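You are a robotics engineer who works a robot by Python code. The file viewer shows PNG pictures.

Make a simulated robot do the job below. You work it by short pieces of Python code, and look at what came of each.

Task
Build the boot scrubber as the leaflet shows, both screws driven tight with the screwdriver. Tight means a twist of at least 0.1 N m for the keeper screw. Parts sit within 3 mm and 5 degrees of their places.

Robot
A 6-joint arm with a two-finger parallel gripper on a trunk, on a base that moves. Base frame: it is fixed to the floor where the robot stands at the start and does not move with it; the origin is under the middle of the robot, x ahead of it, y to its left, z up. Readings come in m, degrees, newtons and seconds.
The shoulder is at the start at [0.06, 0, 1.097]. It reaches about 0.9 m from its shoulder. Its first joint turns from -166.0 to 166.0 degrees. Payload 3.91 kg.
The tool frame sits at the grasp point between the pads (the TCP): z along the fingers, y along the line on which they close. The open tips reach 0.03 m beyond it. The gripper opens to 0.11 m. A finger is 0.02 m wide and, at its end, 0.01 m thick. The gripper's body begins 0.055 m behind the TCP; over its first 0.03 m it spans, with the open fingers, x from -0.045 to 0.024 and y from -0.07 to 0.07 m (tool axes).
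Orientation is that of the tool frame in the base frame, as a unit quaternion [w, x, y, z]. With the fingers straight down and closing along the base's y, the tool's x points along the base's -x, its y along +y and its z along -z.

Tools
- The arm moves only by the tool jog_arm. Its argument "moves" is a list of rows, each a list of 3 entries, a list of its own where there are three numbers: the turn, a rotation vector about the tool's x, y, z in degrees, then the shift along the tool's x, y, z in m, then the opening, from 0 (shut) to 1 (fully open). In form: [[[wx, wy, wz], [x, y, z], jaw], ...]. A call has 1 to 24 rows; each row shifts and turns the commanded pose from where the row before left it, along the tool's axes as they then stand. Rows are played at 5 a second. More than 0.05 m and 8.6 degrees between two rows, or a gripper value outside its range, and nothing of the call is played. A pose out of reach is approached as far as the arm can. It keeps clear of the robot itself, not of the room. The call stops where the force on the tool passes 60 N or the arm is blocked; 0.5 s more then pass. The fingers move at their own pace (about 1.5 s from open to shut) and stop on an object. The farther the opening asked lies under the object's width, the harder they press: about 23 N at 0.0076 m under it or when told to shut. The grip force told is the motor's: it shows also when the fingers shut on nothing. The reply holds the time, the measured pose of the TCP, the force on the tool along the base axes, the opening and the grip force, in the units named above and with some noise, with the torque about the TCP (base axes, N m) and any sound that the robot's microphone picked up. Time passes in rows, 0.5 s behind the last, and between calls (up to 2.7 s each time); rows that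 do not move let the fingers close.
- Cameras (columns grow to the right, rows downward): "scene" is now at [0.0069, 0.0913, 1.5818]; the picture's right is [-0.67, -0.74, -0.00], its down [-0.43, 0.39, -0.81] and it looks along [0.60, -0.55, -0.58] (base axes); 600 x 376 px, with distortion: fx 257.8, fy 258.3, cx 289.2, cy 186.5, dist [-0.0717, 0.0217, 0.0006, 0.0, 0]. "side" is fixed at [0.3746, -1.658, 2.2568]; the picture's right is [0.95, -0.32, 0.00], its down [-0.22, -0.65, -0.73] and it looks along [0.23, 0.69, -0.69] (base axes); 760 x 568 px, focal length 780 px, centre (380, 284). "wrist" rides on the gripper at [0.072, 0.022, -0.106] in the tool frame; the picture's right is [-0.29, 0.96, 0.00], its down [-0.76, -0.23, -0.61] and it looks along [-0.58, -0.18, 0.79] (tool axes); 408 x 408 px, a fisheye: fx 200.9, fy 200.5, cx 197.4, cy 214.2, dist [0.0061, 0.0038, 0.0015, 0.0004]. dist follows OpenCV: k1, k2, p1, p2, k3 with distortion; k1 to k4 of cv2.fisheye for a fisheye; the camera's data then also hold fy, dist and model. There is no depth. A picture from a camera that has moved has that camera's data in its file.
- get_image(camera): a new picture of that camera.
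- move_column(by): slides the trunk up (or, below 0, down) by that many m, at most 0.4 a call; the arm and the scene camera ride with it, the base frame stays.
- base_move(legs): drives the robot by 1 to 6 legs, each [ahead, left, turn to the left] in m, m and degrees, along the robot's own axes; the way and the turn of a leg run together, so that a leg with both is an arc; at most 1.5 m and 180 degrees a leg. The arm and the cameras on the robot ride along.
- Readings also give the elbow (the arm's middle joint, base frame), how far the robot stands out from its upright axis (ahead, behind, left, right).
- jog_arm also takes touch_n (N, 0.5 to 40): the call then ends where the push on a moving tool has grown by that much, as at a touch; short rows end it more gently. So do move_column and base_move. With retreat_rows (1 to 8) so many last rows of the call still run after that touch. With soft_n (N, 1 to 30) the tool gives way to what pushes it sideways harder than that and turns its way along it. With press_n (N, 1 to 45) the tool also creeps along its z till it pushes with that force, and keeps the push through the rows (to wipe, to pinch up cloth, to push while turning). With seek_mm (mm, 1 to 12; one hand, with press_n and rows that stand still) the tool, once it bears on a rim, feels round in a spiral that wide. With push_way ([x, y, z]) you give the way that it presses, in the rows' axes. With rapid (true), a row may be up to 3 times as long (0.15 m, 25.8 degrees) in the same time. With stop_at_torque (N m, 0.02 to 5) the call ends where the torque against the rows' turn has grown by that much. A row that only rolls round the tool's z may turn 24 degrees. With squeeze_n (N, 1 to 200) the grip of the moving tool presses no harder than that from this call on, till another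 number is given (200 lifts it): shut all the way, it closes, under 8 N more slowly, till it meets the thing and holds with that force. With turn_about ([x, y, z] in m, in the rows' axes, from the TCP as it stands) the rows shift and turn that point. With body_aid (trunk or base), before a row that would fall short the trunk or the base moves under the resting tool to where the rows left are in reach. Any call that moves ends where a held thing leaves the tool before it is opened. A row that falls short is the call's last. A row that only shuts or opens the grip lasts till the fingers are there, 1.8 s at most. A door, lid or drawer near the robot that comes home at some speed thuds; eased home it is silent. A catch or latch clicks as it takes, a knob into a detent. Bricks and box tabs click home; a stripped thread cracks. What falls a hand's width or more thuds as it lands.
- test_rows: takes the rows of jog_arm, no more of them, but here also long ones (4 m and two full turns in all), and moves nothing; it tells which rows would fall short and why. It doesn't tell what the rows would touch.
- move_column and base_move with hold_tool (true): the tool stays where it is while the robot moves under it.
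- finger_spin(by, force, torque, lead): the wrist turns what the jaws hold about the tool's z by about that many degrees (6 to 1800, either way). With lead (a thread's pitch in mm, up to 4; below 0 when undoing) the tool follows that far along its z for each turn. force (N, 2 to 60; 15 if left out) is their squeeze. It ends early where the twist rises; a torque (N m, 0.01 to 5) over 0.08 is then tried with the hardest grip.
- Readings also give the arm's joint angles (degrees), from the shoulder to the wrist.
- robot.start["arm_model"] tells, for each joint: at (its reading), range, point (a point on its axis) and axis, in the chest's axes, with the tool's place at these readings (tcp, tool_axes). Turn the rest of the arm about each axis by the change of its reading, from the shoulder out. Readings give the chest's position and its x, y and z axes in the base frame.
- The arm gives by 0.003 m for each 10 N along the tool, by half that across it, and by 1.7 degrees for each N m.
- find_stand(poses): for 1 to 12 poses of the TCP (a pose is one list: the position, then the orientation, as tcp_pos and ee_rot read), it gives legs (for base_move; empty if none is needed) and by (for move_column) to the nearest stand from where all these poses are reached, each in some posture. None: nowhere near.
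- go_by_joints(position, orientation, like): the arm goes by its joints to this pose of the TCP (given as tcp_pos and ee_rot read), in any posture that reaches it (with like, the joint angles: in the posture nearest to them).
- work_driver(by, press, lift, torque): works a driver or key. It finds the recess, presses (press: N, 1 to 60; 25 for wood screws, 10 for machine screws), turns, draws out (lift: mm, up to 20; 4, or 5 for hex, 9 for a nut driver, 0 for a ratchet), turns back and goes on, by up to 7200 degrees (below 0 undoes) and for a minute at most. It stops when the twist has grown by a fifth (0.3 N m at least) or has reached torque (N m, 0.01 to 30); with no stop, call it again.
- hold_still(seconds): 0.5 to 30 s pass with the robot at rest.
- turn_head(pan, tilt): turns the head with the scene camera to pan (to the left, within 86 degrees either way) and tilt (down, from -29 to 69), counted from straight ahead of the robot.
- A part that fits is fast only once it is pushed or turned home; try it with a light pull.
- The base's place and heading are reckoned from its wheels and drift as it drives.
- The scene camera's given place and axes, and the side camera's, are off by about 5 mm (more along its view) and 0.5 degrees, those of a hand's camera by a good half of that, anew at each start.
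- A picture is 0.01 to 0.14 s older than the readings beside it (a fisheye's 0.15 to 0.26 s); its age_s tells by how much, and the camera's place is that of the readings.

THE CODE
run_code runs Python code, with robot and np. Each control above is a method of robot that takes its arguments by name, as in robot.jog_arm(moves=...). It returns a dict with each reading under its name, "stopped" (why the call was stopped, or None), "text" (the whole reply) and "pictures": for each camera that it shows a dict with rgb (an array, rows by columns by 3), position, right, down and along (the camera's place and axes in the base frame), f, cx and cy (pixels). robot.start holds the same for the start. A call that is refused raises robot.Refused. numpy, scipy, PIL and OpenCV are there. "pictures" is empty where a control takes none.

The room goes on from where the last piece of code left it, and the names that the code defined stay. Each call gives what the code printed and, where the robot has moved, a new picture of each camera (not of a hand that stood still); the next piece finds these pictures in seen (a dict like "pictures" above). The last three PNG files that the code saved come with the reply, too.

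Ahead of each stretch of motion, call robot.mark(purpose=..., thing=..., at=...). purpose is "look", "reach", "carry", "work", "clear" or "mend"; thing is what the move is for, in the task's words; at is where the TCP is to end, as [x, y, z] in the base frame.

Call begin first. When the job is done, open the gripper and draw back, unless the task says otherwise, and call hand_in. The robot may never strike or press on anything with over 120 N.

Request:
begin()

```text
The code runs in /workdir/runs/start0.
time_s: 0.0
tcp_pos: [0.221, -0.3738, 1.1501]
ee_rot: [-0.001, 0.001, 1.0, 0.0]
contact_force: [0.1, -0.1, 0.1]
wrist_torque: [0.01, 0.0, 0.0]
opening: 0.1097
gripper_force: 0.1
joint angles: [66.8, 17.9, 0.0, 83.6, 0.0, 78.5, -66.8]
elbow: [0.0923, -0.0771, 1.4545]
trunk travel left (down, up): [-0.537, 0.053]
robot x, y, heading: [0.0013, -0.0034, 0.1]
stands out: [0.296, 0.296, 0.296, 0.444]
chest position: [0.0004, -0.0008, 1.0968]
chest axes: [[1.0, 0.0, 0.0], [0.0, 1.0, 0.0003], [0.0, -0.0003, 1.0]]
head pan, tilt: [-42.4, 35.7]
at 0 s; pictures: scene, wrist, side
```

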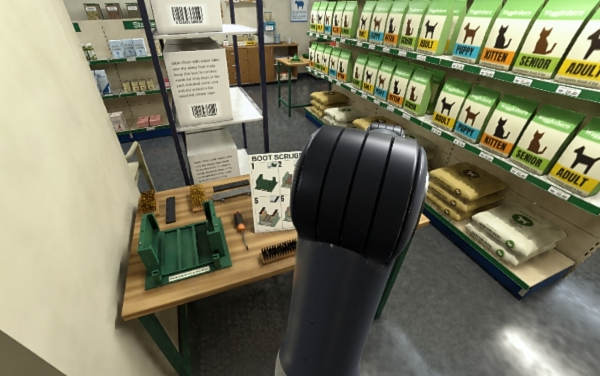

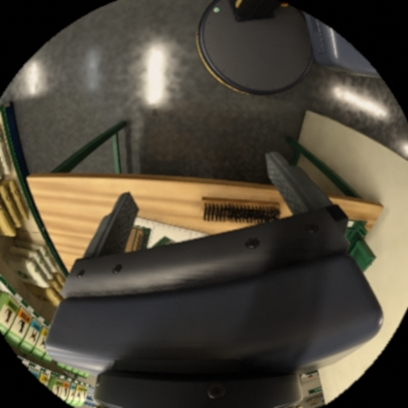

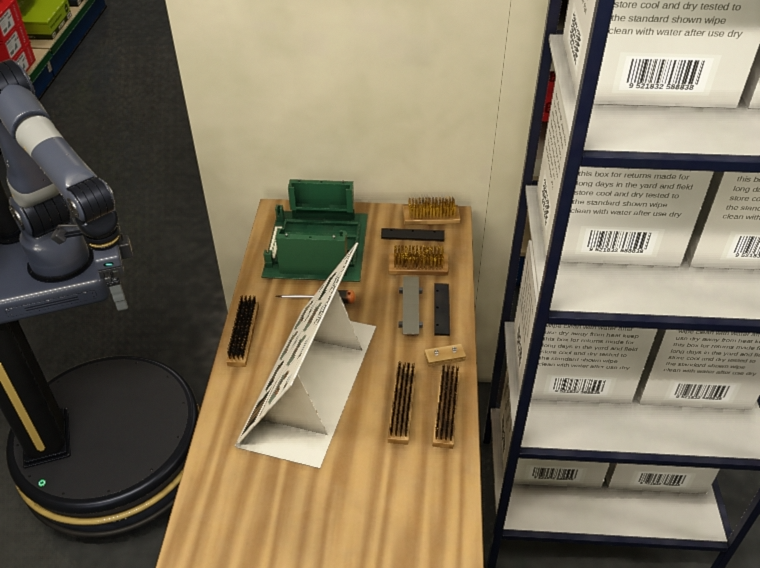

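```python
import numpy as np, cv2
from PIL import Image
s=robot.start
for k,v in s.items():
    if k!='pictures': print(k, v)
for k,p in s['pictures'].items():
    print(k,{a:(b.shape if a=='rgb' else b) for a,b in p.items()})
def save(rgb,name,box=None,z=3):
    im=Image.fromarray(rgb)
    if box: im=im.crop(box)
    im=im.resize((int(im.width*z),int(im.height*z)),Image.LANCZOS); im.save(name)
save(s['pictures']['scene']['rgb'],'a.png',(100,130,330,330),5)
save(s['pictures']['side']['rgb'],'b.png',(210,160,500,480),4)
```

```text
stopped None
text time_s: 0.0
tcp_pos: [0.221, -0.3738, 1.1501]
ee_rot: [-0.001, 0.001, 1.0, 0.0]
contact_force: [0.1, -0.1, 0.1]
wrist_torque: [0.01, 0.0, 0.0]
opening: 0.1097
gripper_force: 0.1
joint angles: [66.8, 17.9, 0.0, 83.6, 0.0, 78.5, -66.8]
elbow: [0.0923, -0.0771, 1.4545]
trunk travel left (down, up): [-0.537, 0.053]
robot x, y, heading: [0.0013, -0.0034, 0.1]
stands out: [0.296, 0.296, 0.296, 0.444]
chest position: [0.0004, -0.0008, 1.0968]
chest axes: [[1.0, 0.0, 0.0], [0.0, 1.0, 0.0003], [0.0, -0.0003, 1.0]]
head pan, tilt: [-42.4, 35.7]
time_s 0.0
tcp_pos [0.221, -0.3738, 1.1501]
ee_rot [-0.001, 0.001, 1.0, 0.0]
contact_force [0.1, -0.1, 0.1]
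wrist_torque [0.01, 0.0, 0.0]
opening 0.1097
gripper_force 0.1
joint angles [66.8, 17.9, 0.0, 83.6, 0.0, 78.5, -66.8]
elbow [0.0923, -0.0771, 1.4545]
trunk travel left (down, up) [-0.537, 0.053]
robot x, y, heading [0.0013, -0.0034, 0.1]
stands out [0.296, 0.296, 0.296, 0.444]
chest position [0.0004, -0.0008, 1.0968]
chest axes [[1.0, 0.0, 0.0], [0.0, 1.0, 0.0003], [0.0, -0.0003, 1.0]]
head pan, tilt [-42.4, 35.7]
arm_model {'at': [66.78, 17.9, 0.0, 83.62, 0.0, 78.48, -66.78], 'range': [[-164.0, 164.0], [-84.0, 118.0], [0.0, 0.0], [2.0, 152.0], [-164.0, 164.0], [-115.0, 115.0], [-172.0, 172.0]], 'point': [[0.06, 0.0003, -0.1655], [0.06, 0.0003, 0.0002], [0.0732, -0.0305, 0.1041], [0.0928, -0.0761, 0.3558], [0.132, -0.1675, 0.305], [0.2202, -0.3732, 0.2594], [0.2202, -0.3732, 0.1894]], 'axis': [[0.0, -0.0003, -1.0], [0.919, 0.3942, -0.0001], [0.0, 0.0, 0.0], [0.919, 0.3942, -0.0001], [0.3863, -0.9006, -0.1994], [0.919, 0.3943, -0.0002], [0.0, -0.0003, -1.0]], 'slides': [False, False, False, False, False, False, False], 'tcp': [0.2202, -0.3733, 0.0544], 'tool_axes': [[-1.0, 0.0, 0.0], [0.0, 1.0, -0.0003], [0.0, -0.0003, -1.0]]}
scene {'position': array([0.0069, 0.0913, 1.5818]), 'right': array([-6.744e-01, -7.384e-01, -2.000e-04]), 'down': array([-0.4313,  0.3941, -0.8115]), 'along': array([ 0.5993, -0.5472, -0.5843]), 'f': 257.8, 'cx': 289.2, 'cy': 186.5, 'fy': 258.3, 'dist': array([-0.0717,  0.0217,  0.0006,  0.    ,  0.    ]), 'model': 'radial', 'age_s': 0.027, 'rgb': (376, 600, 3)}
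wrist {'position': array([ 0.1467, -0.3528,  1.2567]), 'right': array([2.907e-01, 9.568e-01, 9.000e-04]), 'down': array([ 0.7599, -0.2314,  0.6074]), 'along': array([ 0.5813, -0.176 , -0.7944]), 'f': 200.9, 'cx': 197.4, 'cy': 214.2, 'fy': 200.5, 'dist': array([0.0061, 0.0038, 0.0015, 0.0004]), 'model': 'fisheye', 'age_s': 0.229, 'rgb': (408, 408, 3)}
side {'position': array([ 0.3746, -1.658 ,  2.2568]), 'right': array([ 0.9487, -0.3163,  0.    ]), 'down': array([-0.2178, -0.6533, -0.7251]), 'along': array([ 0.2293,  0.6878, -0.6887]), 'f': 780.3, 'cx': 380.0, 'cy': 284.0, 'age_s': 0.056, 'rgb': (568, 760, 3)}
at 0 s; pictures: a.png, b.png
```

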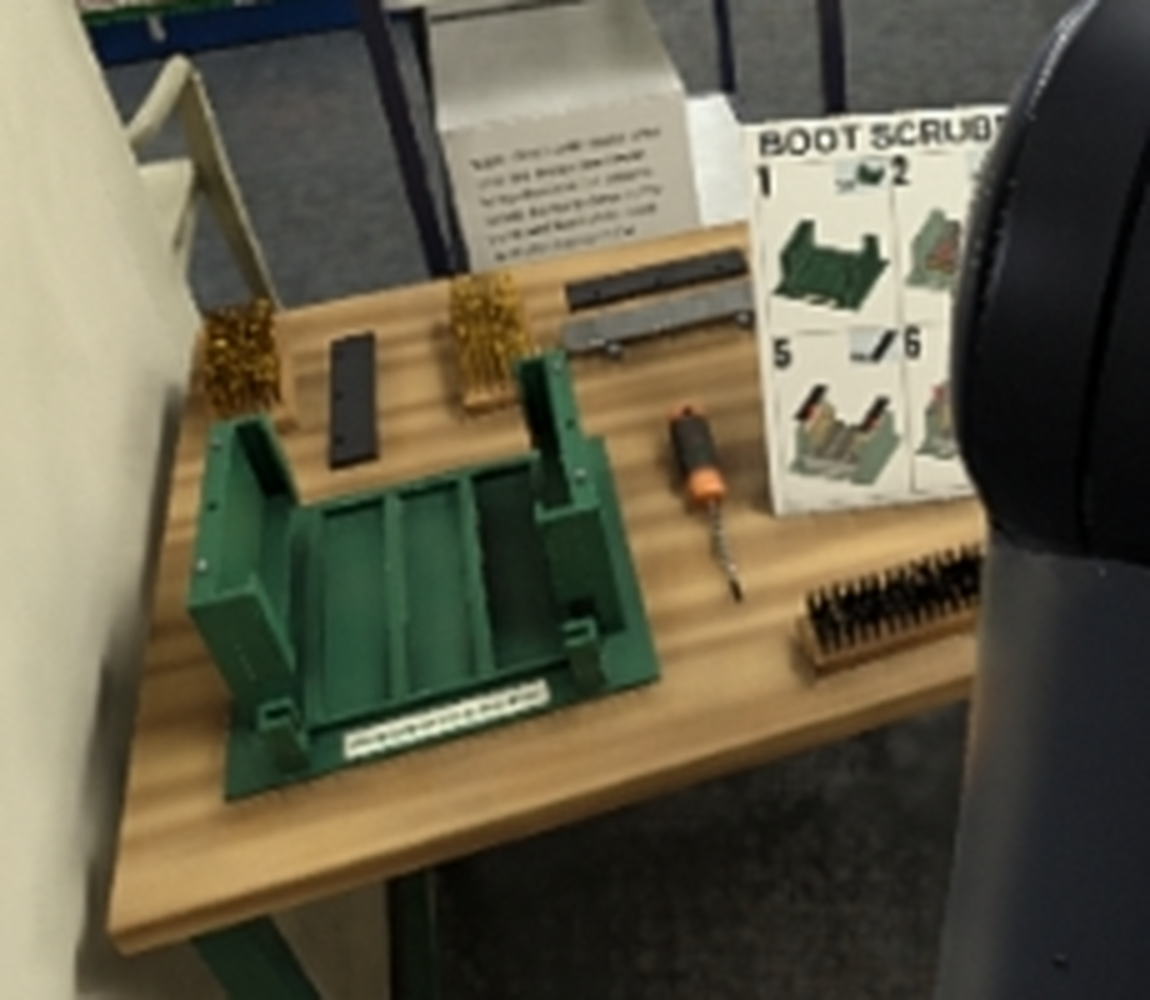

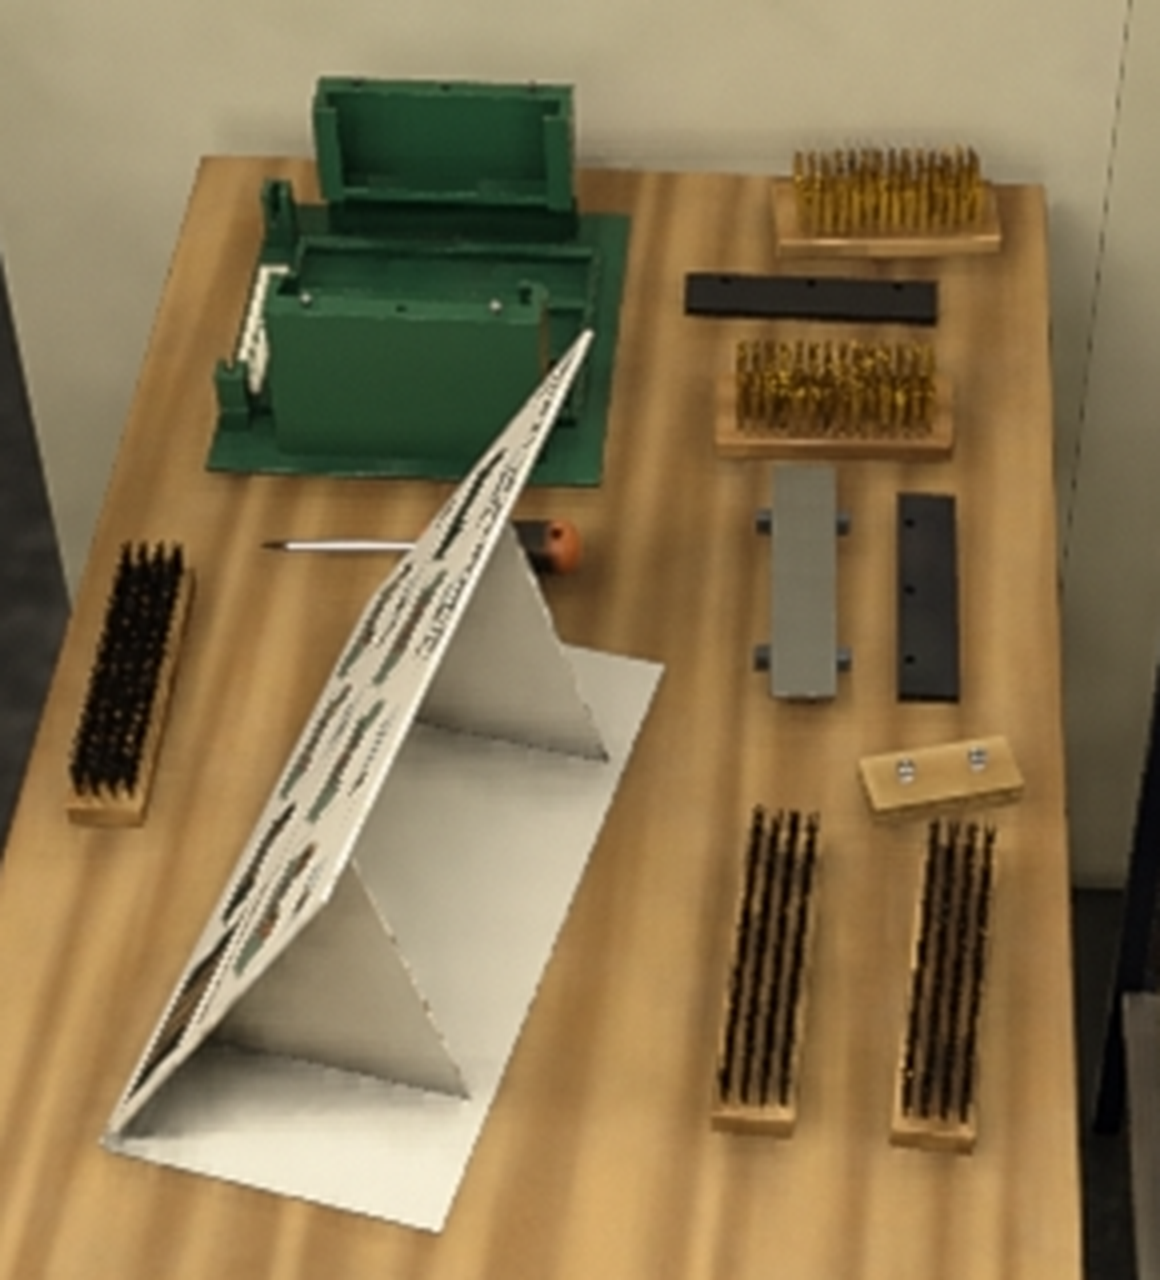

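```python
from scipy.spatial.transform import Rotation as Rot
np.set_printoptions(precision=4,suppress=True,linewidth=150)
def camR(c): return np.stack([c['right'],c['down'],c['along']],1)  # cam->base
def K(c): return np.array([[c['f'],0,c['cx']],[0,c.get('fy',c['f']),c['cy']],[0,0,1.]])
def ray(c,uv):
    uv=np.array(uv,float).reshape(-1,1,2)
    m=c.get('model')
    if m=='fisheye':
        xd=(uv[:,0,0]-c['cx'])/c['f']; yd=(uv[:,0,1]-c['cy'])/c['fy']
        td=np.hypot(xd,yd); t=td.copy(); k=c['dist']
        for _ in range(20): t=td/(1+k[0]*t**2+k[1]*t**4+k[2]*t**6+k[3]*t**8)
        s_=np.sin(t)/np.maximum(td,1e-9)
        d=np.stack([xd*s_,yd*s_,np.cos(t)],1)
    else:
        if m=='radial': n=cv2.undistortPointsIter(uv,K(c),np.array(c['dist']),None,None,(3,50,1e-9)).reshape(-1,2)
        else: n=(uv.reshape(-1,2)-[c['cx'],c['cy']])/c['f']
        d=np.c_[n,np.ones(len(n))]; d/=np.linalg.norm(d,axis=1)[:,None]
    d=d@camR(c).T
    return d[0] if len(d)==1 else d
def proj(c,P):
    P=np.array(P,float); one=P.ndim==1; P=P.reshape(-1,3)
    q=(P-c['position'])@camR(c); m=c.get('model')
    if m=='fisheye':
        r=np.hypot(q[:,0],q[:,1]); t=np.arctan2(r,q[:,2]); k=c['dist']
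        td=t*(1+k[0]*t**2+k[1]*t**4+k[2]*t**6+k[3]*t**8); s_=td/np.maximum(r,1e-12)
        uv=np.stack([c['cx']+c['f']*q[:,0]*s_,c['cy']+c['fy']*q[:,1]*s_],1)
    else:
        x=q[:,0]/q[:,2]; y=q[:,1]/q[:,2]
        if m=='radial':
            k1,k2,p1,p2,k3=c['dist']; r2=x*x+y*y; g=1+k1*r2+k2*r2**2+k3*r2**3
            x,y=x*g+2*p1*x*y+p2*(r2+2*x*x), y*g+p1*(r2+2*y*y)+2*p2*x*y
        uv=np.stack([c['cx']+c['f']*x,c['cy']+c.get('fy',c['f'])*y],1)
    return uv[0] if one else uv
def tri(obs):
    A=np.zeros((3,3)); b=np.zeros(3)
    for c,uv in obs:
        d=ray(c,uv); M=np.eye(3)-np.outer(d,d); A+=M; b+=M@c['position']
    P=np.linalg.solve(A,b)
    return P,[np.round(proj(c,P)-uv,1) for c,uv in obs]
def onz(c,uv,z):
    d=ray(c,uv); t=(z-c['position'][2])/d[...,2]
    return c['position']+d*np.array(t)[...,None]
S0=s['pictures']['scene']; D0=s['pictures']['side']; W0=s['pictures']['wrist']
A=lambda x,y:(100+(x+.5)/5-.5,130+(y+.5)/5-.5)
B=lambda x,y:(210+(x+.5)/4-.5,160+(y+.5)/4-.5)
for n,a,b in [('table corner',(110,935),(203,157)),('base front right',(660,680),(207,468)),('sd tip',(738,600),(263,545)),('leaflet top left',(740,125),(592,332)),('pin',(580,478),(306,299)),('pin2',(558,365),(495,304)),('black strip',(333,468),(686,274)),('black2',(568,288),(955,495))]:
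    print(n,*tri([(S0,A(*a)),(D0,B(*b))]))
```

```text
table corner [0.6205 0.2103 0.8423] [array([-1.3, -1. ]), array([-0.9,  1.4])]
base front right [ 0.5506 -0.1338  0.8532] [array([-0.9, -0.7]), array([-1. ,  1.2])]
sd tip [ 0.5709 -0.2148  0.8531] [array([-0.4, -0.4]), array([-0.6,  0.7])]
leaflet top left [ 0.7494 -0.3719  1.1121] [array([-0.3, -0.3]), array([-0.4,  0.7])]
pin [ 0.6274 -0.1414  0.9839] [array([-0.8, -0.6]), array([-0.8,  1.1])]
pin2 [ 0.7393 -0.1873  0.987 ] [array([-0.6, -0.5]), array([-0.6,  1. ])]
black strip [ 0.9132 -0.0448  0.8524] [array([-1. , -0.8]), array([-0.9,  1.7])]
black2 [ 1.0074 -0.3154  0.8528] [array([-0.8, -0.7]), array([-1. ,  1.8])]
at 0 s; pictures: none, as the robot has not moved
```

```python
def ortho(c,o,ex,ey,w,h,res=0.001):
    # image: columns along ex, rows along ey
    u,v=np.meshgrid(np.arange(w),np.arange(h))
    P=np.array(o)+u[...,None]*res*np.array(ex)+v[...,None]*res*np.array(ey)
    uv=proj(c,P.reshape(-1,3)).reshape(h,w,2).astype(np.float32)
    return cv2.remap(c['rgb'],uv[...,0],uv[...,1],cv2.INTER_CUBIC)
def top(c,z,x0,x1,y0,y1,res=0.001,grid=0.1):
    im=ortho(c,[x1,y1,z],[0,-1,0],[-1,0,0],int((y1-y0)/res),int((x1-x0)/res),res).copy()
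    if grid:
      for x in np.arange(np.ceil(x0/grid)*grid,x1,grid):
        r=int(round((x1-x)/res)); cv2.line(im,(0,r),(im.shape[1],r),(0,200,255),1); cv2.putText(im,'%.2f'%x,(2,r-2),0,0.45,(255,0,0),1)
      for y in np.arange(np.ceil(y0/grid)*grid,y1,grid):
        r=int(round((y1-y)/res)); cv2.line(im,(r,0),(r,im.shape[0]),(0,200,255),1); cv2.putText(im,'%.2f'%y,(r+2,12),0,0.45,(255,0,0),1)
    return im
Image.fromarray(top(D0,0.85,0.1,1.25,-1.1,0.35)).save('a.png')
Image.fromarray(top(S0,0.85,0.1,1.25,-1.1,0.35)).save('b.png')
for n,b in [('leaf bl',(103,1140)),('back r',(440,1230)),('back l',(663,665))]: print(n,onz(D0,B(*b),0.85))
print(onz(S0,A(775,515),0.85), onz(D0,B(328,900),1.112))
```

```text
leaf bl [ 0.3891 -0.6306  0.85  ]
back r [ 0.5462 -0.7425  0.85  ]
back l [ 0.7845 -0.3923  0.85  ]
[ 0.6217 -0.2871  0.85  ] [ 0.5118 -0.7222  1.112 ]
at 0 s; pictures: a.png, b.png
```

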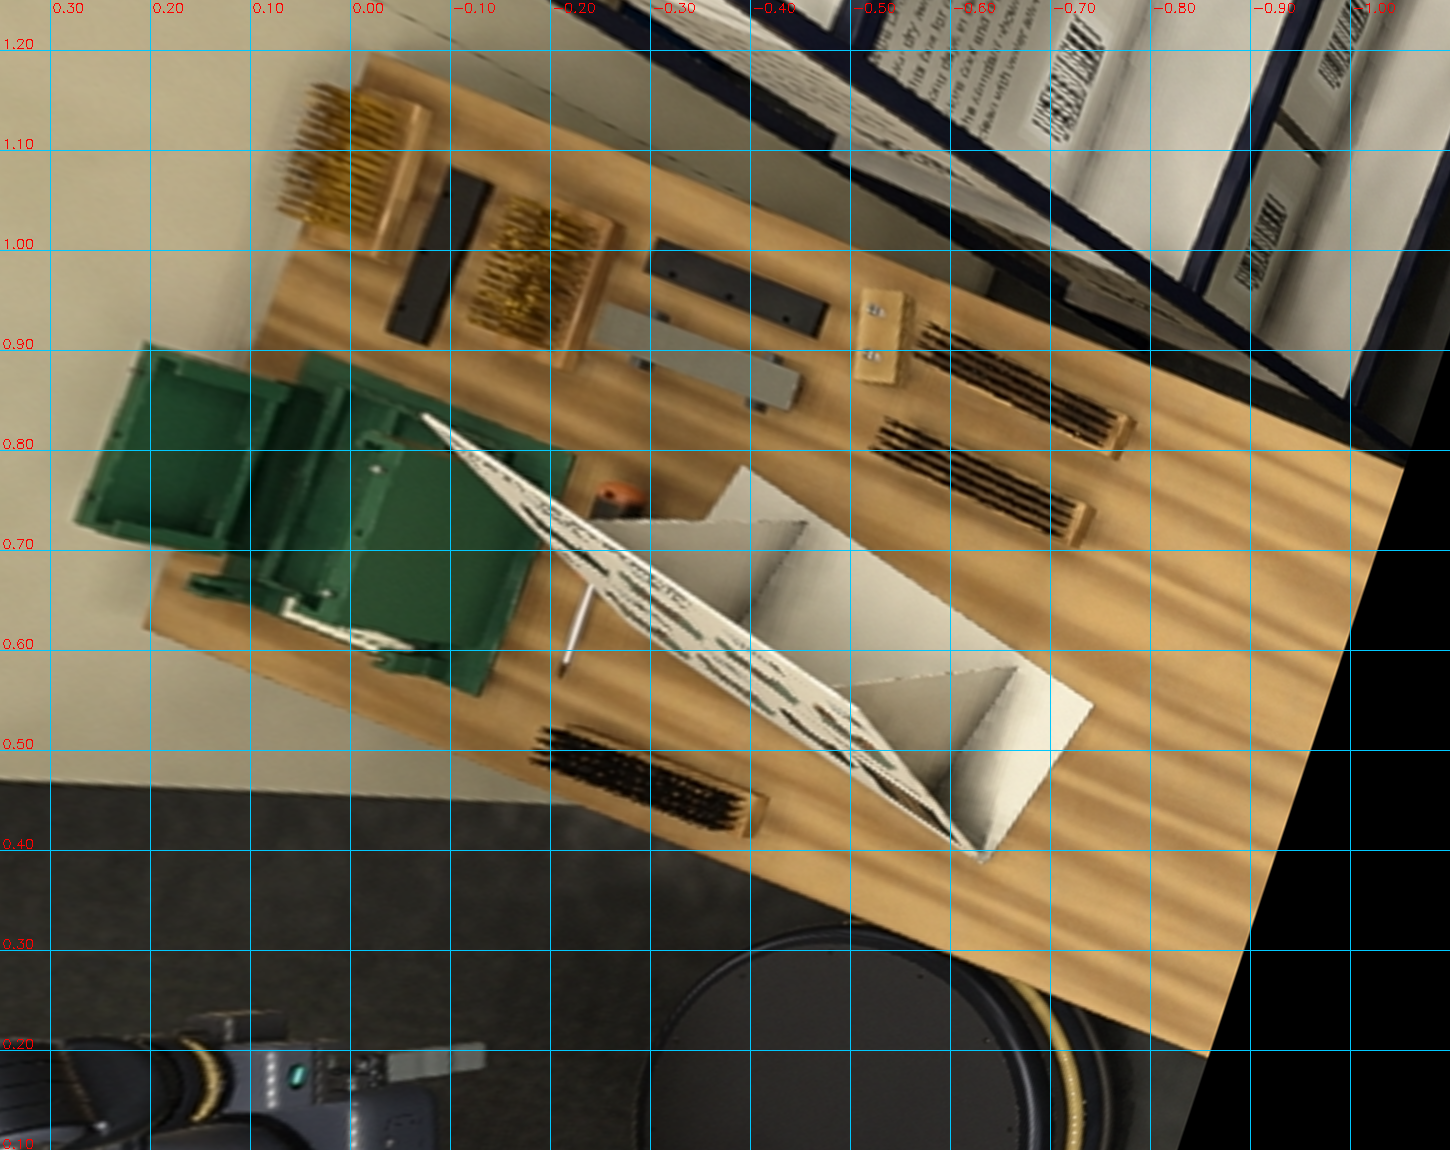

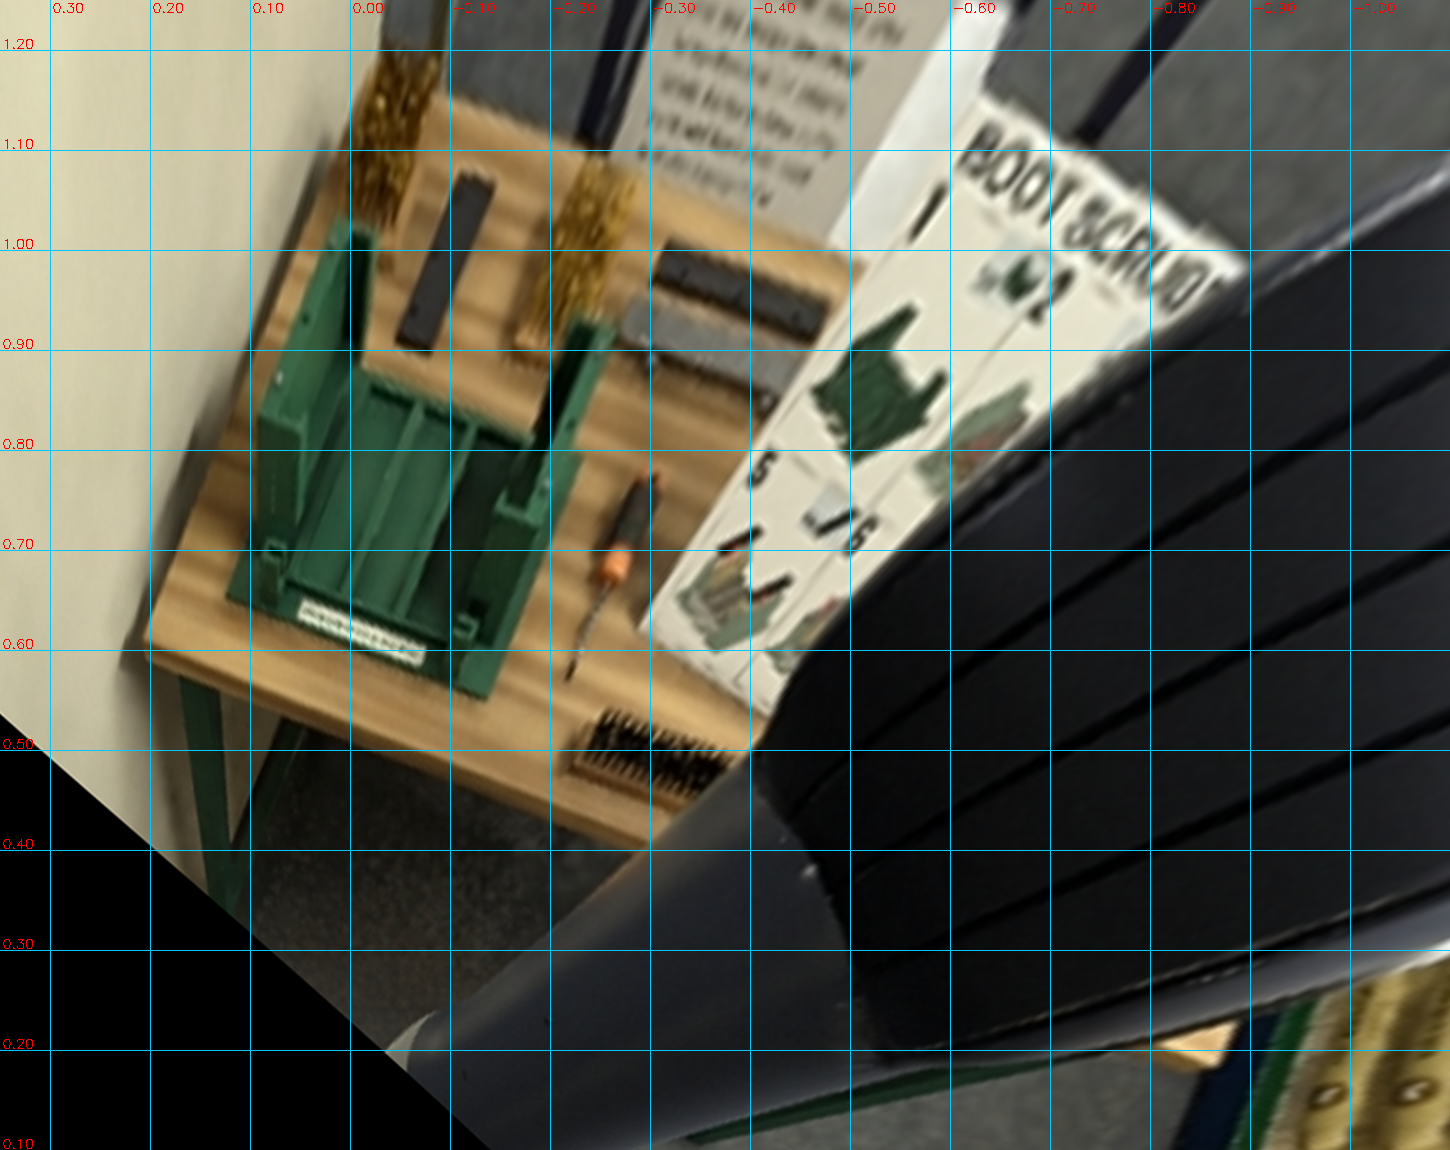

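```python
save(D0['rgb'],'a.png',(0,40,300,568),2.5)
save(W0['rgb'],'b.png',None,3)
save(S0['rgb'],'c.png',None,2.5)
```

```text
at 0 s; pictures: a.png, b.png, c.png
```

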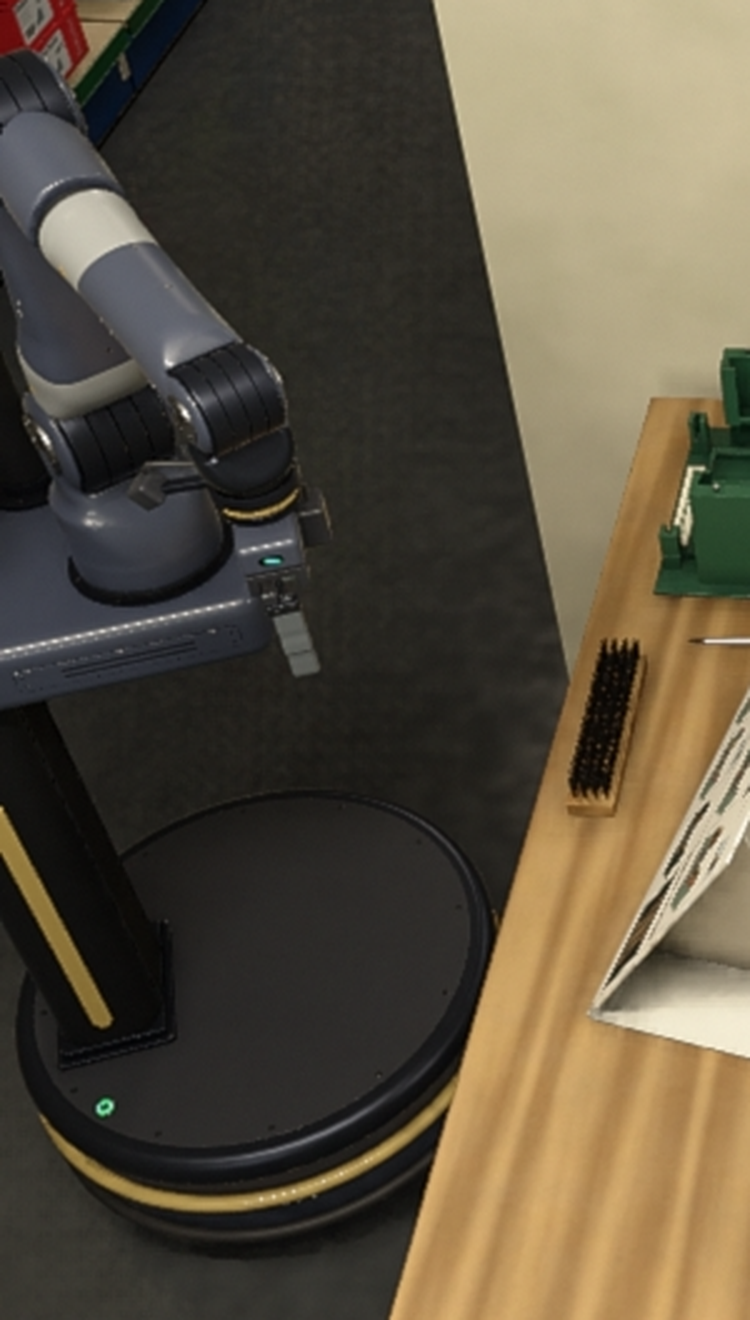

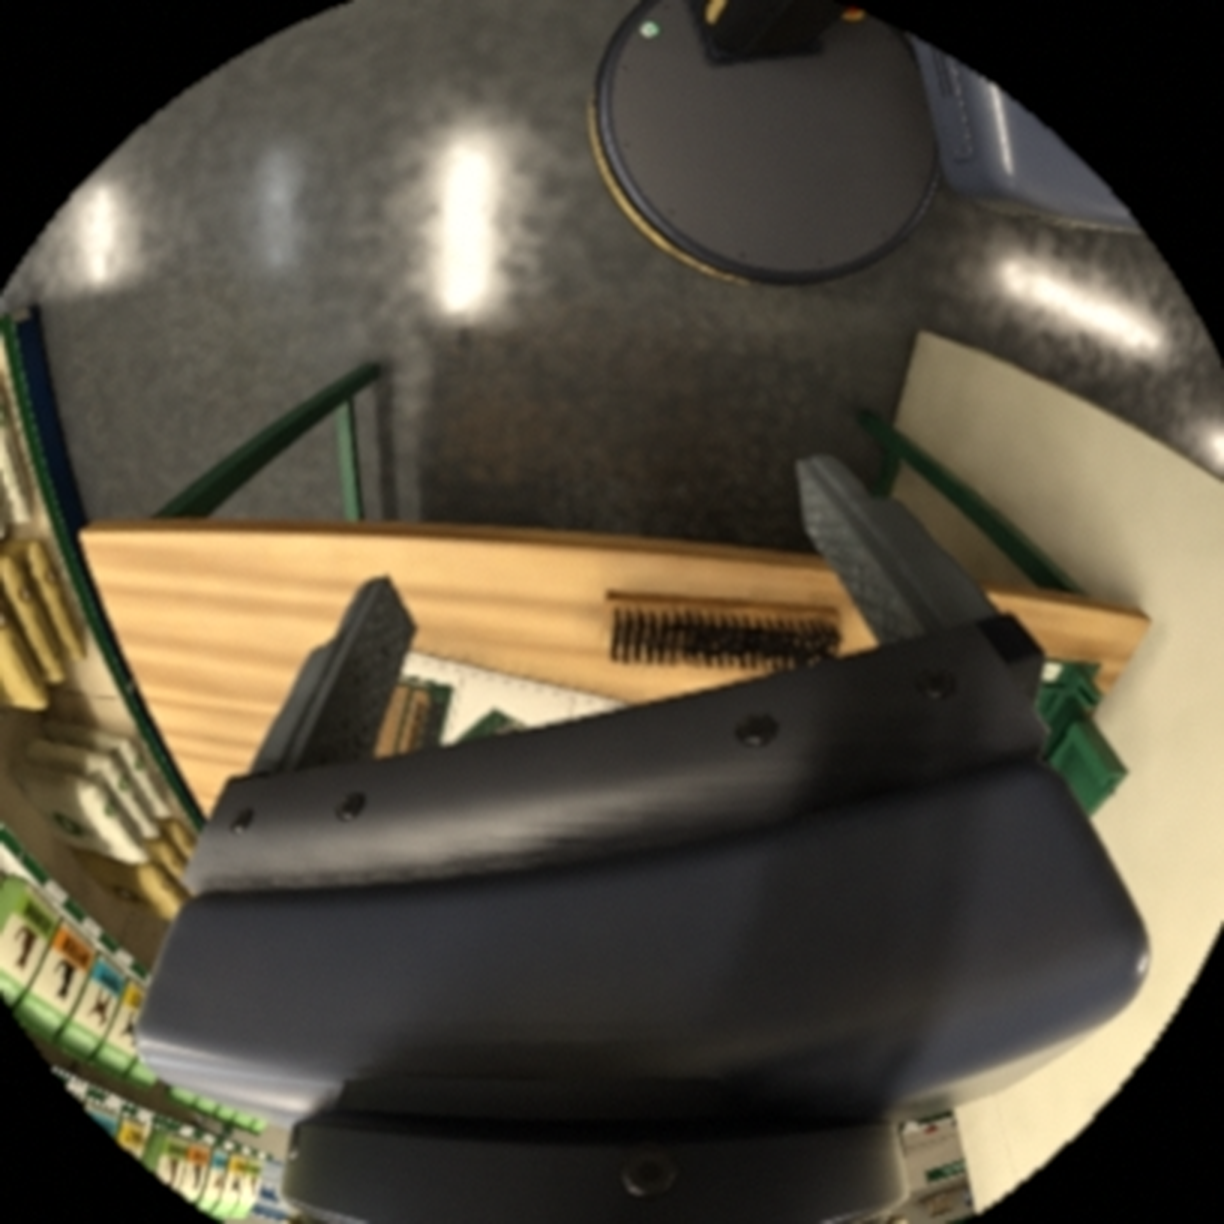

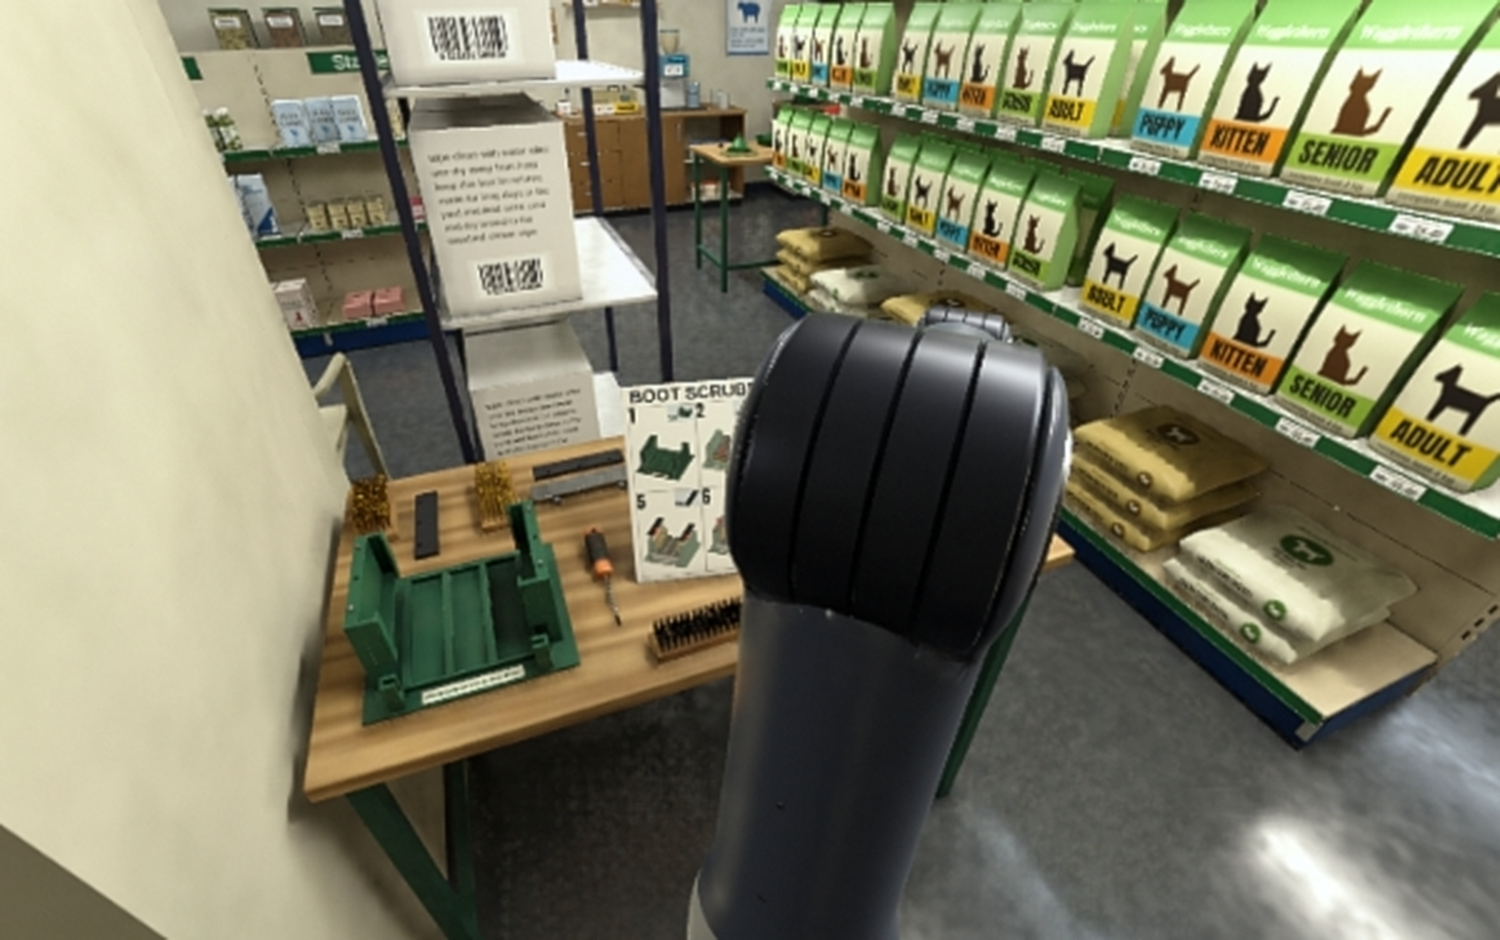

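```python
th=np.radians(-21.8)
U=np.array([np.cos(th),np.sin(th),0]); V=np.array([-np.sin(th),np.cos(th),0]); Z=np.array([0,0,1.])
TB=np.stack([U,V,Z],1)
t_=lambda P: np.array(P)@TB
b_=lambda p: np.array(p)@TB.T
w=lambda x,y:((x+.5)/3-.5,(y+.5)/3-.5)
for n,uv,z in [('wall corner',(922,332),0),('left leg',(865,412),0),('right leg',(380,368),0),('wall base',(893,440),0),('table right corner',(82,530),0.85),('table left corner',(1150,620),0.85),('chest corner',(950,190),0.86),('chest corner',(950,190),0.93),('chest front',(1130,228),0.88)]:
    P=onz(W0,w(*uv),z); print(n,P,t_(P))
a=lambda x,y:((x+.5)/2.5-.5,40+(y+.5)/2.5-.5)
print('arm base',proj(D0,[[0.06,0,0.93],[0.06,-0.08,0.93],[0.16,-0.12,0.93],[0.16,-0.12,0.86]])*2.5-[0,100])
print(onz(D0,a(255,595),0.93),onz(D0,a(0,650),0.93))
print(tri([(W0,w(955,192)),(D0,a(262,645))]))
for n,P in dict(sideA=[1.07,-0.02,0],sideB=[0.96,-0.2,0],kA=[0.995,-0.09,0],kB=[0.96,-0.39,0],grey=[0.89,-0.35,0],blk=[0.915,-0.53,0],b1=[0.765,-0.64,0],b2=[0.855,-0.68,0],b3=[0.465,-0.31,0],base=[0.72,-0.05,0],sd=[0.72,-0.27,0],l1=[0.62,-0.287,0],l2=[0.389,-0.63,0],l3=[0.749,-0.372,0],l4=[0.512,-0.722,0]).items(): print(n,t_(P))
```

```text
wall corner [0.456  0.3026 0.    ] [0.311  0.4503 0.    ]
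left leg [0.6196 0.1381 0.    ] [0.524  0.3583 0.    ]
right leg [ 0.2303 -0.8491  0.    ] [ 0.5292 -0.7029  0.    ]
wall base [0.701  0.2027 0.    ] [0.5756 0.4485 0.    ]
table right corner [ 0.1712 -0.8701  0.85  ] [ 0.4821 -0.7443  0.85  ]
table left corner [0.5982 0.18   0.85  ] [0.4886 0.3893 0.85  ]
chest corner [ 0.146  -0.1075  0.86  ] [ 0.1755 -0.0456  0.86  ]
chest corner [ 0.1461 -0.1508  0.93  ] [ 0.1917 -0.0858  0.93  ]
chest front [0.173  0.0448 0.88  ] [0.144  0.1059 0.88  ]
arm base [[140.0887 558.2404]
 [142.5782 609.6712]
 [249.7616 614.0866]
 [266.8923 664.2322]]
[ 0.1661 -0.0921  0.93  ] [-0.0734 -0.0944  0.93  ]
(array([ 0.1536, -0.1136,  0.8795]), [array([1.5, 3. ]), array([-2.4,  1.4])])
sideA [1.0009 0.3788 0.    ]
sideB [0.9656 0.1708 0.    ]
kA [0.9573 0.2859 0.    ]
kB [ 1.0362 -0.0056  0.    ]
grey [0.9563 0.0055 0.    ]
blk [ 1.0464 -0.1523  0.    ]
b1 [ 0.948  -0.3101  0.    ]
b2 [ 1.0464 -0.3139  0.    ]
b3 [ 0.5469 -0.1151  0.    ]
base [0.6871 0.221  0.    ]
sd [0.7688 0.0167 0.    ]
l1 [ 0.6822 -0.0362  0.    ]
l2 [ 0.5951 -0.4405  0.    ]
l3 [ 0.8336 -0.0672  0.    ]
l4 [ 0.7435 -0.4802  0.    ]
at 0 s; pictures: none, as the robot has not moved
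```

```python
from scipy.spatial.transform import Slerp
from scipy.optimize import least_squares
import json,pickle
AM=s['arm_model']
def fk(q,chest=None,cax=None):
    R=np.eye(3); t=np.zeros(3); pts=[]
    for i in range(7):
        p=np.array(AM['point'][i]); ax=np.array(AM['axis'][i]); pts.append(R@p+t)
        if np.linalg.norm(ax)<.5: continue
        Ri=Rot.from_rotvec(ax/np.linalg.norm(ax)*np.radians(q[i]-AM['at'][i])).as_matrix()
        t=t+R@(p-Ri@p); R=R@Ri
    P=R@np.array(AM['tcp'])+t; Rt=R@np.array(AM['tool_axes']).T
    if chest is None: chest=np.array(L['chest position']); cax=np.array(L['chest axes']).T
    return chest+cax@P, cax@Rt, np.array(pts)@cax.T+chest
IDX=[0,1,3,4,5,6]
def ik(P,R,q0=None,chest=None,cax=None):
    q0=np.array(L['joint angles'] if q0 is None else q0,float)
    lo=np.array([AM['range'][i][0] for i in IDX]); hi=np.array([AM['range'][i][1] for i in IDX])
    def full(x): q=np.zeros(7); q[IDX]=x; return q
    def f(x):
        p,r,_=fk(full(x),chest,cax); return np.r_[(p-P)*1000,Rot.from_matrix(r@R.T).as_rotvec()*300]
    r=least_squares(f,np.clip(q0[IDX],lo+.01,hi-.01),bounds=(lo,hi))
    return full(r.x),np.linalg.norm(r.fun)
def q2R(q): return Rot.from_quat([q[1],q[2],q[3],q[0]]).as_matrix()
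def R2q(R): x=Rot.from_matrix(R).as_quat(); return [x[3],x[0],x[1],x[2]]
L=s
def pose(): return np.array(L['tcp_pos']),q2R(L['ee_rot'])
def nrm(v): v=np.array(v,float); return v/np.linalg.norm(v)
def Rzx(z,x):
    z=nrm(z); x=np.array(x,float); x=nrm(x-z*(x@z)); return np.stack([x,np.cross(z,x),z],1)
def Rzy(z,y):
    z=nrm(z); y=np.array(y,float); y=nrm(y-z*(y@z)); return np.stack([np.cross(y,z),y,z],1)
def RV(ax,deg): return Rot.from_rotvec(nrm(ax)*np.radians(deg)).as_matrix()
CMD=list(pose()); JAW=1.0
def dense(wps,start=None,step=0.045,ang=8.0,blend=0.04,ease=True):
    # wps: list of (P,R,jaw[,blend]); rounded corners; returns list of (P,R,jaw) rows
    P0,R0=start if start is not None else CMD
    Ps=[np.array(P0,float)];Rs=[R0];Js=[JAW];Bs=[0]
    for wp in wps:
        Ps.append(np.array(wp[0],float)); Rs.append(Rs[-1] if wp[1] is None else wp[1]); Js.append(Js[-1] if len(wp)<3 or wp[2] is None else wp[2]); Bs.append(wp[3] if len(wp)>3 else blend)
    n=len(Ps); sl=Slerp(np.arange(n),Rot.from_matrix(np.array(Rs)))
    ts=np.linspace(0,n-1,(n-1)*200+1)
    lin=lambda t:np.stack([np.interp(t,np.arange(n),np.array(Ps)[:,k]) for k in range(3)],-1)
    PP=lin(ts)
    for i in range(1,n-1):
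        la=np.linalg.norm(Ps[i]-Ps[i-1]); lb=np.linalg.norm(Ps[i+1]-Ps[i])
        b=min(Bs[i],la*.5,lb*.5)
        if b<1e-4: continue
        t0=i-b/la; t1=i+b/lb; m=(ts>=t0)&(ts<=t1); tt=ts[m]
        u=np.where(tt<i,(tt-t0)/(i-t0)*.5,.5+(tt-i)/(t1-i)*.5)[:,None]
        PP[m]=(1-u)**2*lin(t0)+2*u*(1-u)*Ps[i]+u**2*lin(t1)
    RR=sl(ts); dP=np.linalg.norm(np.diff(PP,axis=0),axis=1); dA=np.degrees((RR[:-1].inv()*RR[1:]).magnitude())
    c=np.r_[0,np.cumsum(np.maximum(np.maximum(dP/step,dA/ang),1e-9))]
    if ease and c[-1]>1.5:
        N=int(np.ceil(c[-1]+1.0)); wts=np.ones(N); wts[0]=.55; wts[-1]=.45
    else:
        N=max(1,int(np.ceil(c[-1]-1e-6))); wts=np.ones(N)
    tk=np.interp(np.cumsum(wts)/wts.sum()*c[-1],c,ts); tk[-1]=n-1
    return [(np.array([np.interp(t,ts,PP[:,k]) for k in range(3)]),sl(t).as_matrix(),float(np.interp(t,np.arange(n),Js))) for t in tk]
def torows(seq,start=None):
    P,R=start if start is not None else CMD; rows=[]
    for p,r,j in seq:
        rows.append([np.degrees(Rot.from_matrix(R.T@r).as_rotvec()).round(4).tolist(),(R.T@(p-P)).round(6).tolist(),round(float(np.clip(j,0,1)),4)]); P,R=p,r
    return rows
def status():
    P,R=pose(); e=np.degrees(Rot.from_matrix(R@CMD[1].T).as_rotvec())
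    print('t',L['time_s'],'tcp(T)',t_(P),'err mm',((t_(P)-t_(CMD[0]))*1000).round(1),'deg',t_(e).round(2),'F(T)',t_(L['contact_force']).round(1),'Tq',t_(L['wrist_torque']).round(2),'open',L['opening'],L['gripper_force'],'q',L['joint angles'],'chest z',L['chest position'][2],'stop',L['stopped'])
    extra=[l for l in L['text'].split('\n') if l.split(':')[0] not in ('time_s','tcp_pos','ee_rot','contact_force','wrist_torque','opening','gripper_force','joint angles','elbow','trunk travel left (down, up)','robot x, y, heading','stands out','chest position','chest axes','head pan, tilt')]
    if extra: print('   >>',extra)
def play(seq,**kw):
    global L,CMD,JAW
    i=0
    while i<len(seq):
        part=seq[i:i+24]; L=robot.jog_arm(moves=torows(part),**kw); i+=24
        JAW=part[-1][2]
        if L['stopped']:
            CMD=list(pose()); status(); return False
        CMD=[part[-1][0],part[-1][1]]
    status(); return True
def check(seq,q0=None,chest=None,cax=None,every=3):
    q=q0
    for i,(p,r,j) in enumerate(seq):
        q,e=ik(p,r,q,chest,cax)
        if i%every==0 or i==len(seq)-1 or e>2:
            _,_,pts=fk(q,chest,cax); print(i,'tcp',t_(p).round(3),'q',q.round(0),'e',round(e,1),'elbow',t_(pts[3]).round(3),'wrist',t_(pts[5]).round(3))
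    return q
# camera in tool frame
P,R=pose(); CAMP=R.T@(W0['position']-P); CAMR=R.T@camR(W0); print(CAMP,CAMR)
l1=np.array([0.6217,-0.2871,.85]); l2=np.array([0.3891,-0.6306,.85]); l3=np.array([0.7494,-0.3719,1.112]); l4=np.array([0.5118,-0.7222,1.112])
LX=nrm(l2-l1+l4-l3); LY=nrm(l1-l3+l2-l4); LY=nrm(LY-LX*(LX@LY)); LN=np.cross(LX,LY) # into the sheet
print(t_(LX),t_(LY),t_(LN))
def readpose(a,b,d):
    tgt=l3+LX*a+LY*b; z=nrm(LN*np.cos(np.radians(10))+LY*np.sin(np.radians(10)))
    R=Rzx(z,LY); return tgt-LN*d-R@CAMP,R
Pa,Ra=readpose(0.305,0.155,0.21); Pb,Rb=readpose(0.11,0.155,0.21)
seq=dense([(Pa,Ra,1)]); check(seq)
print(robot.test_rows(moves=torows(seq))['text'])
print(t_(Pb), ik(Pb,Rb))
```

```text
[ 0.0746  0.0209 -0.1065] [[-0.2888 -0.7591 -0.5832]
 [ 0.9574 -0.2299 -0.1748]
 [-0.0015 -0.6089  0.7932]]
[-0.2135 -0.9769  0.    ] [-0.493   0.1077 -0.8634] [ 0.8435 -0.1843 -0.5046]
0 tcp [ 0.364 -0.271  1.145] q [ 67.  20.   0.  82.   3.  76. -65.] e 0.0 elbow [ 0.124 -0.045  1.45 ] wrist [ 0.352 -0.272  1.349]
3 tcp [ 0.474 -0.306  1.116] q [ 65.  30.   0.  76.  17.  58. -58.] e 0.0 elbow [ 0.169 -0.086  1.427] wrist [ 0.397 -0.303  1.305]
6 tcp [ 0.584 -0.341  1.086] q [ 63.  42.   0.  69.  34.  38. -57.] e 0.0 elbow [ 0.222 -0.122  1.389] wrist [ 0.452 -0.32   1.241]
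8 tcp [ 0.637 -0.358  1.072] q [ 61.  48.   0.  64.  46.  29. -60.] e 0.0 elbow [ 0.252 -0.136  1.361] wrist [ 0.485 -0.324  1.205]
every row is in reach
[ 0.6789 -0.1671  1.0721] (array([ 40.12  ,  40.7278,   0.    ,  77.9745,  21.3806,  12.6012, -24.7934]), np.float64(2.81524444245145e-13))
at 0 s; pictures: scene, wrist, side
```

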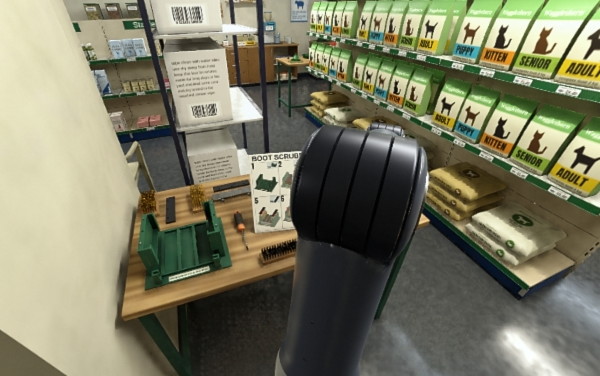

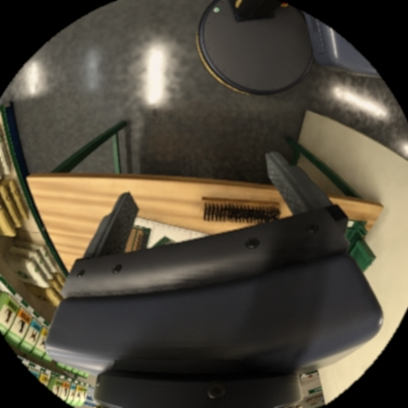

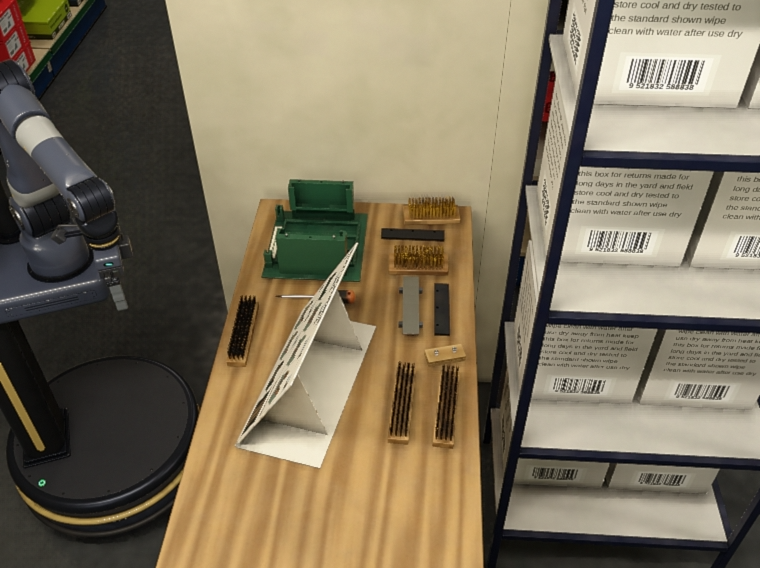

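```python
robot.mark(purpose="look",thing="leaflet",at=Pa.tolist())
play(seq)
def shot(cam='wrist',n=4):
    ps=[robot.get_image(camera=cam)['pictures'][cam] for _ in range(n)]
    c=dict(ps[-1]); c['rgb']=np.mean([p['rgb'] for p in ps],0).round().astype(np.uint8)
    for k in ('position','right','down','along'): c[k]=np.mean([p[k] for p in ps],0)
    return c
W1=shot(n=6)
Image.fromarray(ortho(W1,l3-LX*.02-LY*.02,LX,LY,1400,1030,0.00033)).save('a.png')
```

```text
t 2.4 tcp(T) [ 0.6379 -0.3573  1.073 ] err mm [0.6 0.3 0.9] deg [-0.16  0.19 -0.16] F(T) [-0.  -0.5  0.5] Tq [-0.02  0.02 -0.01] open 0.1097 0.0 q [60.7, 48.1, 0.0, 64.2, 44.6, 28.7, -58.8] chest z 1.0969 stop None
   >> ["joints allow a turn about the tool's z of: [230.0, -110.0]"]
at 2 s; pictures: scene, wrist, side, a.png
```

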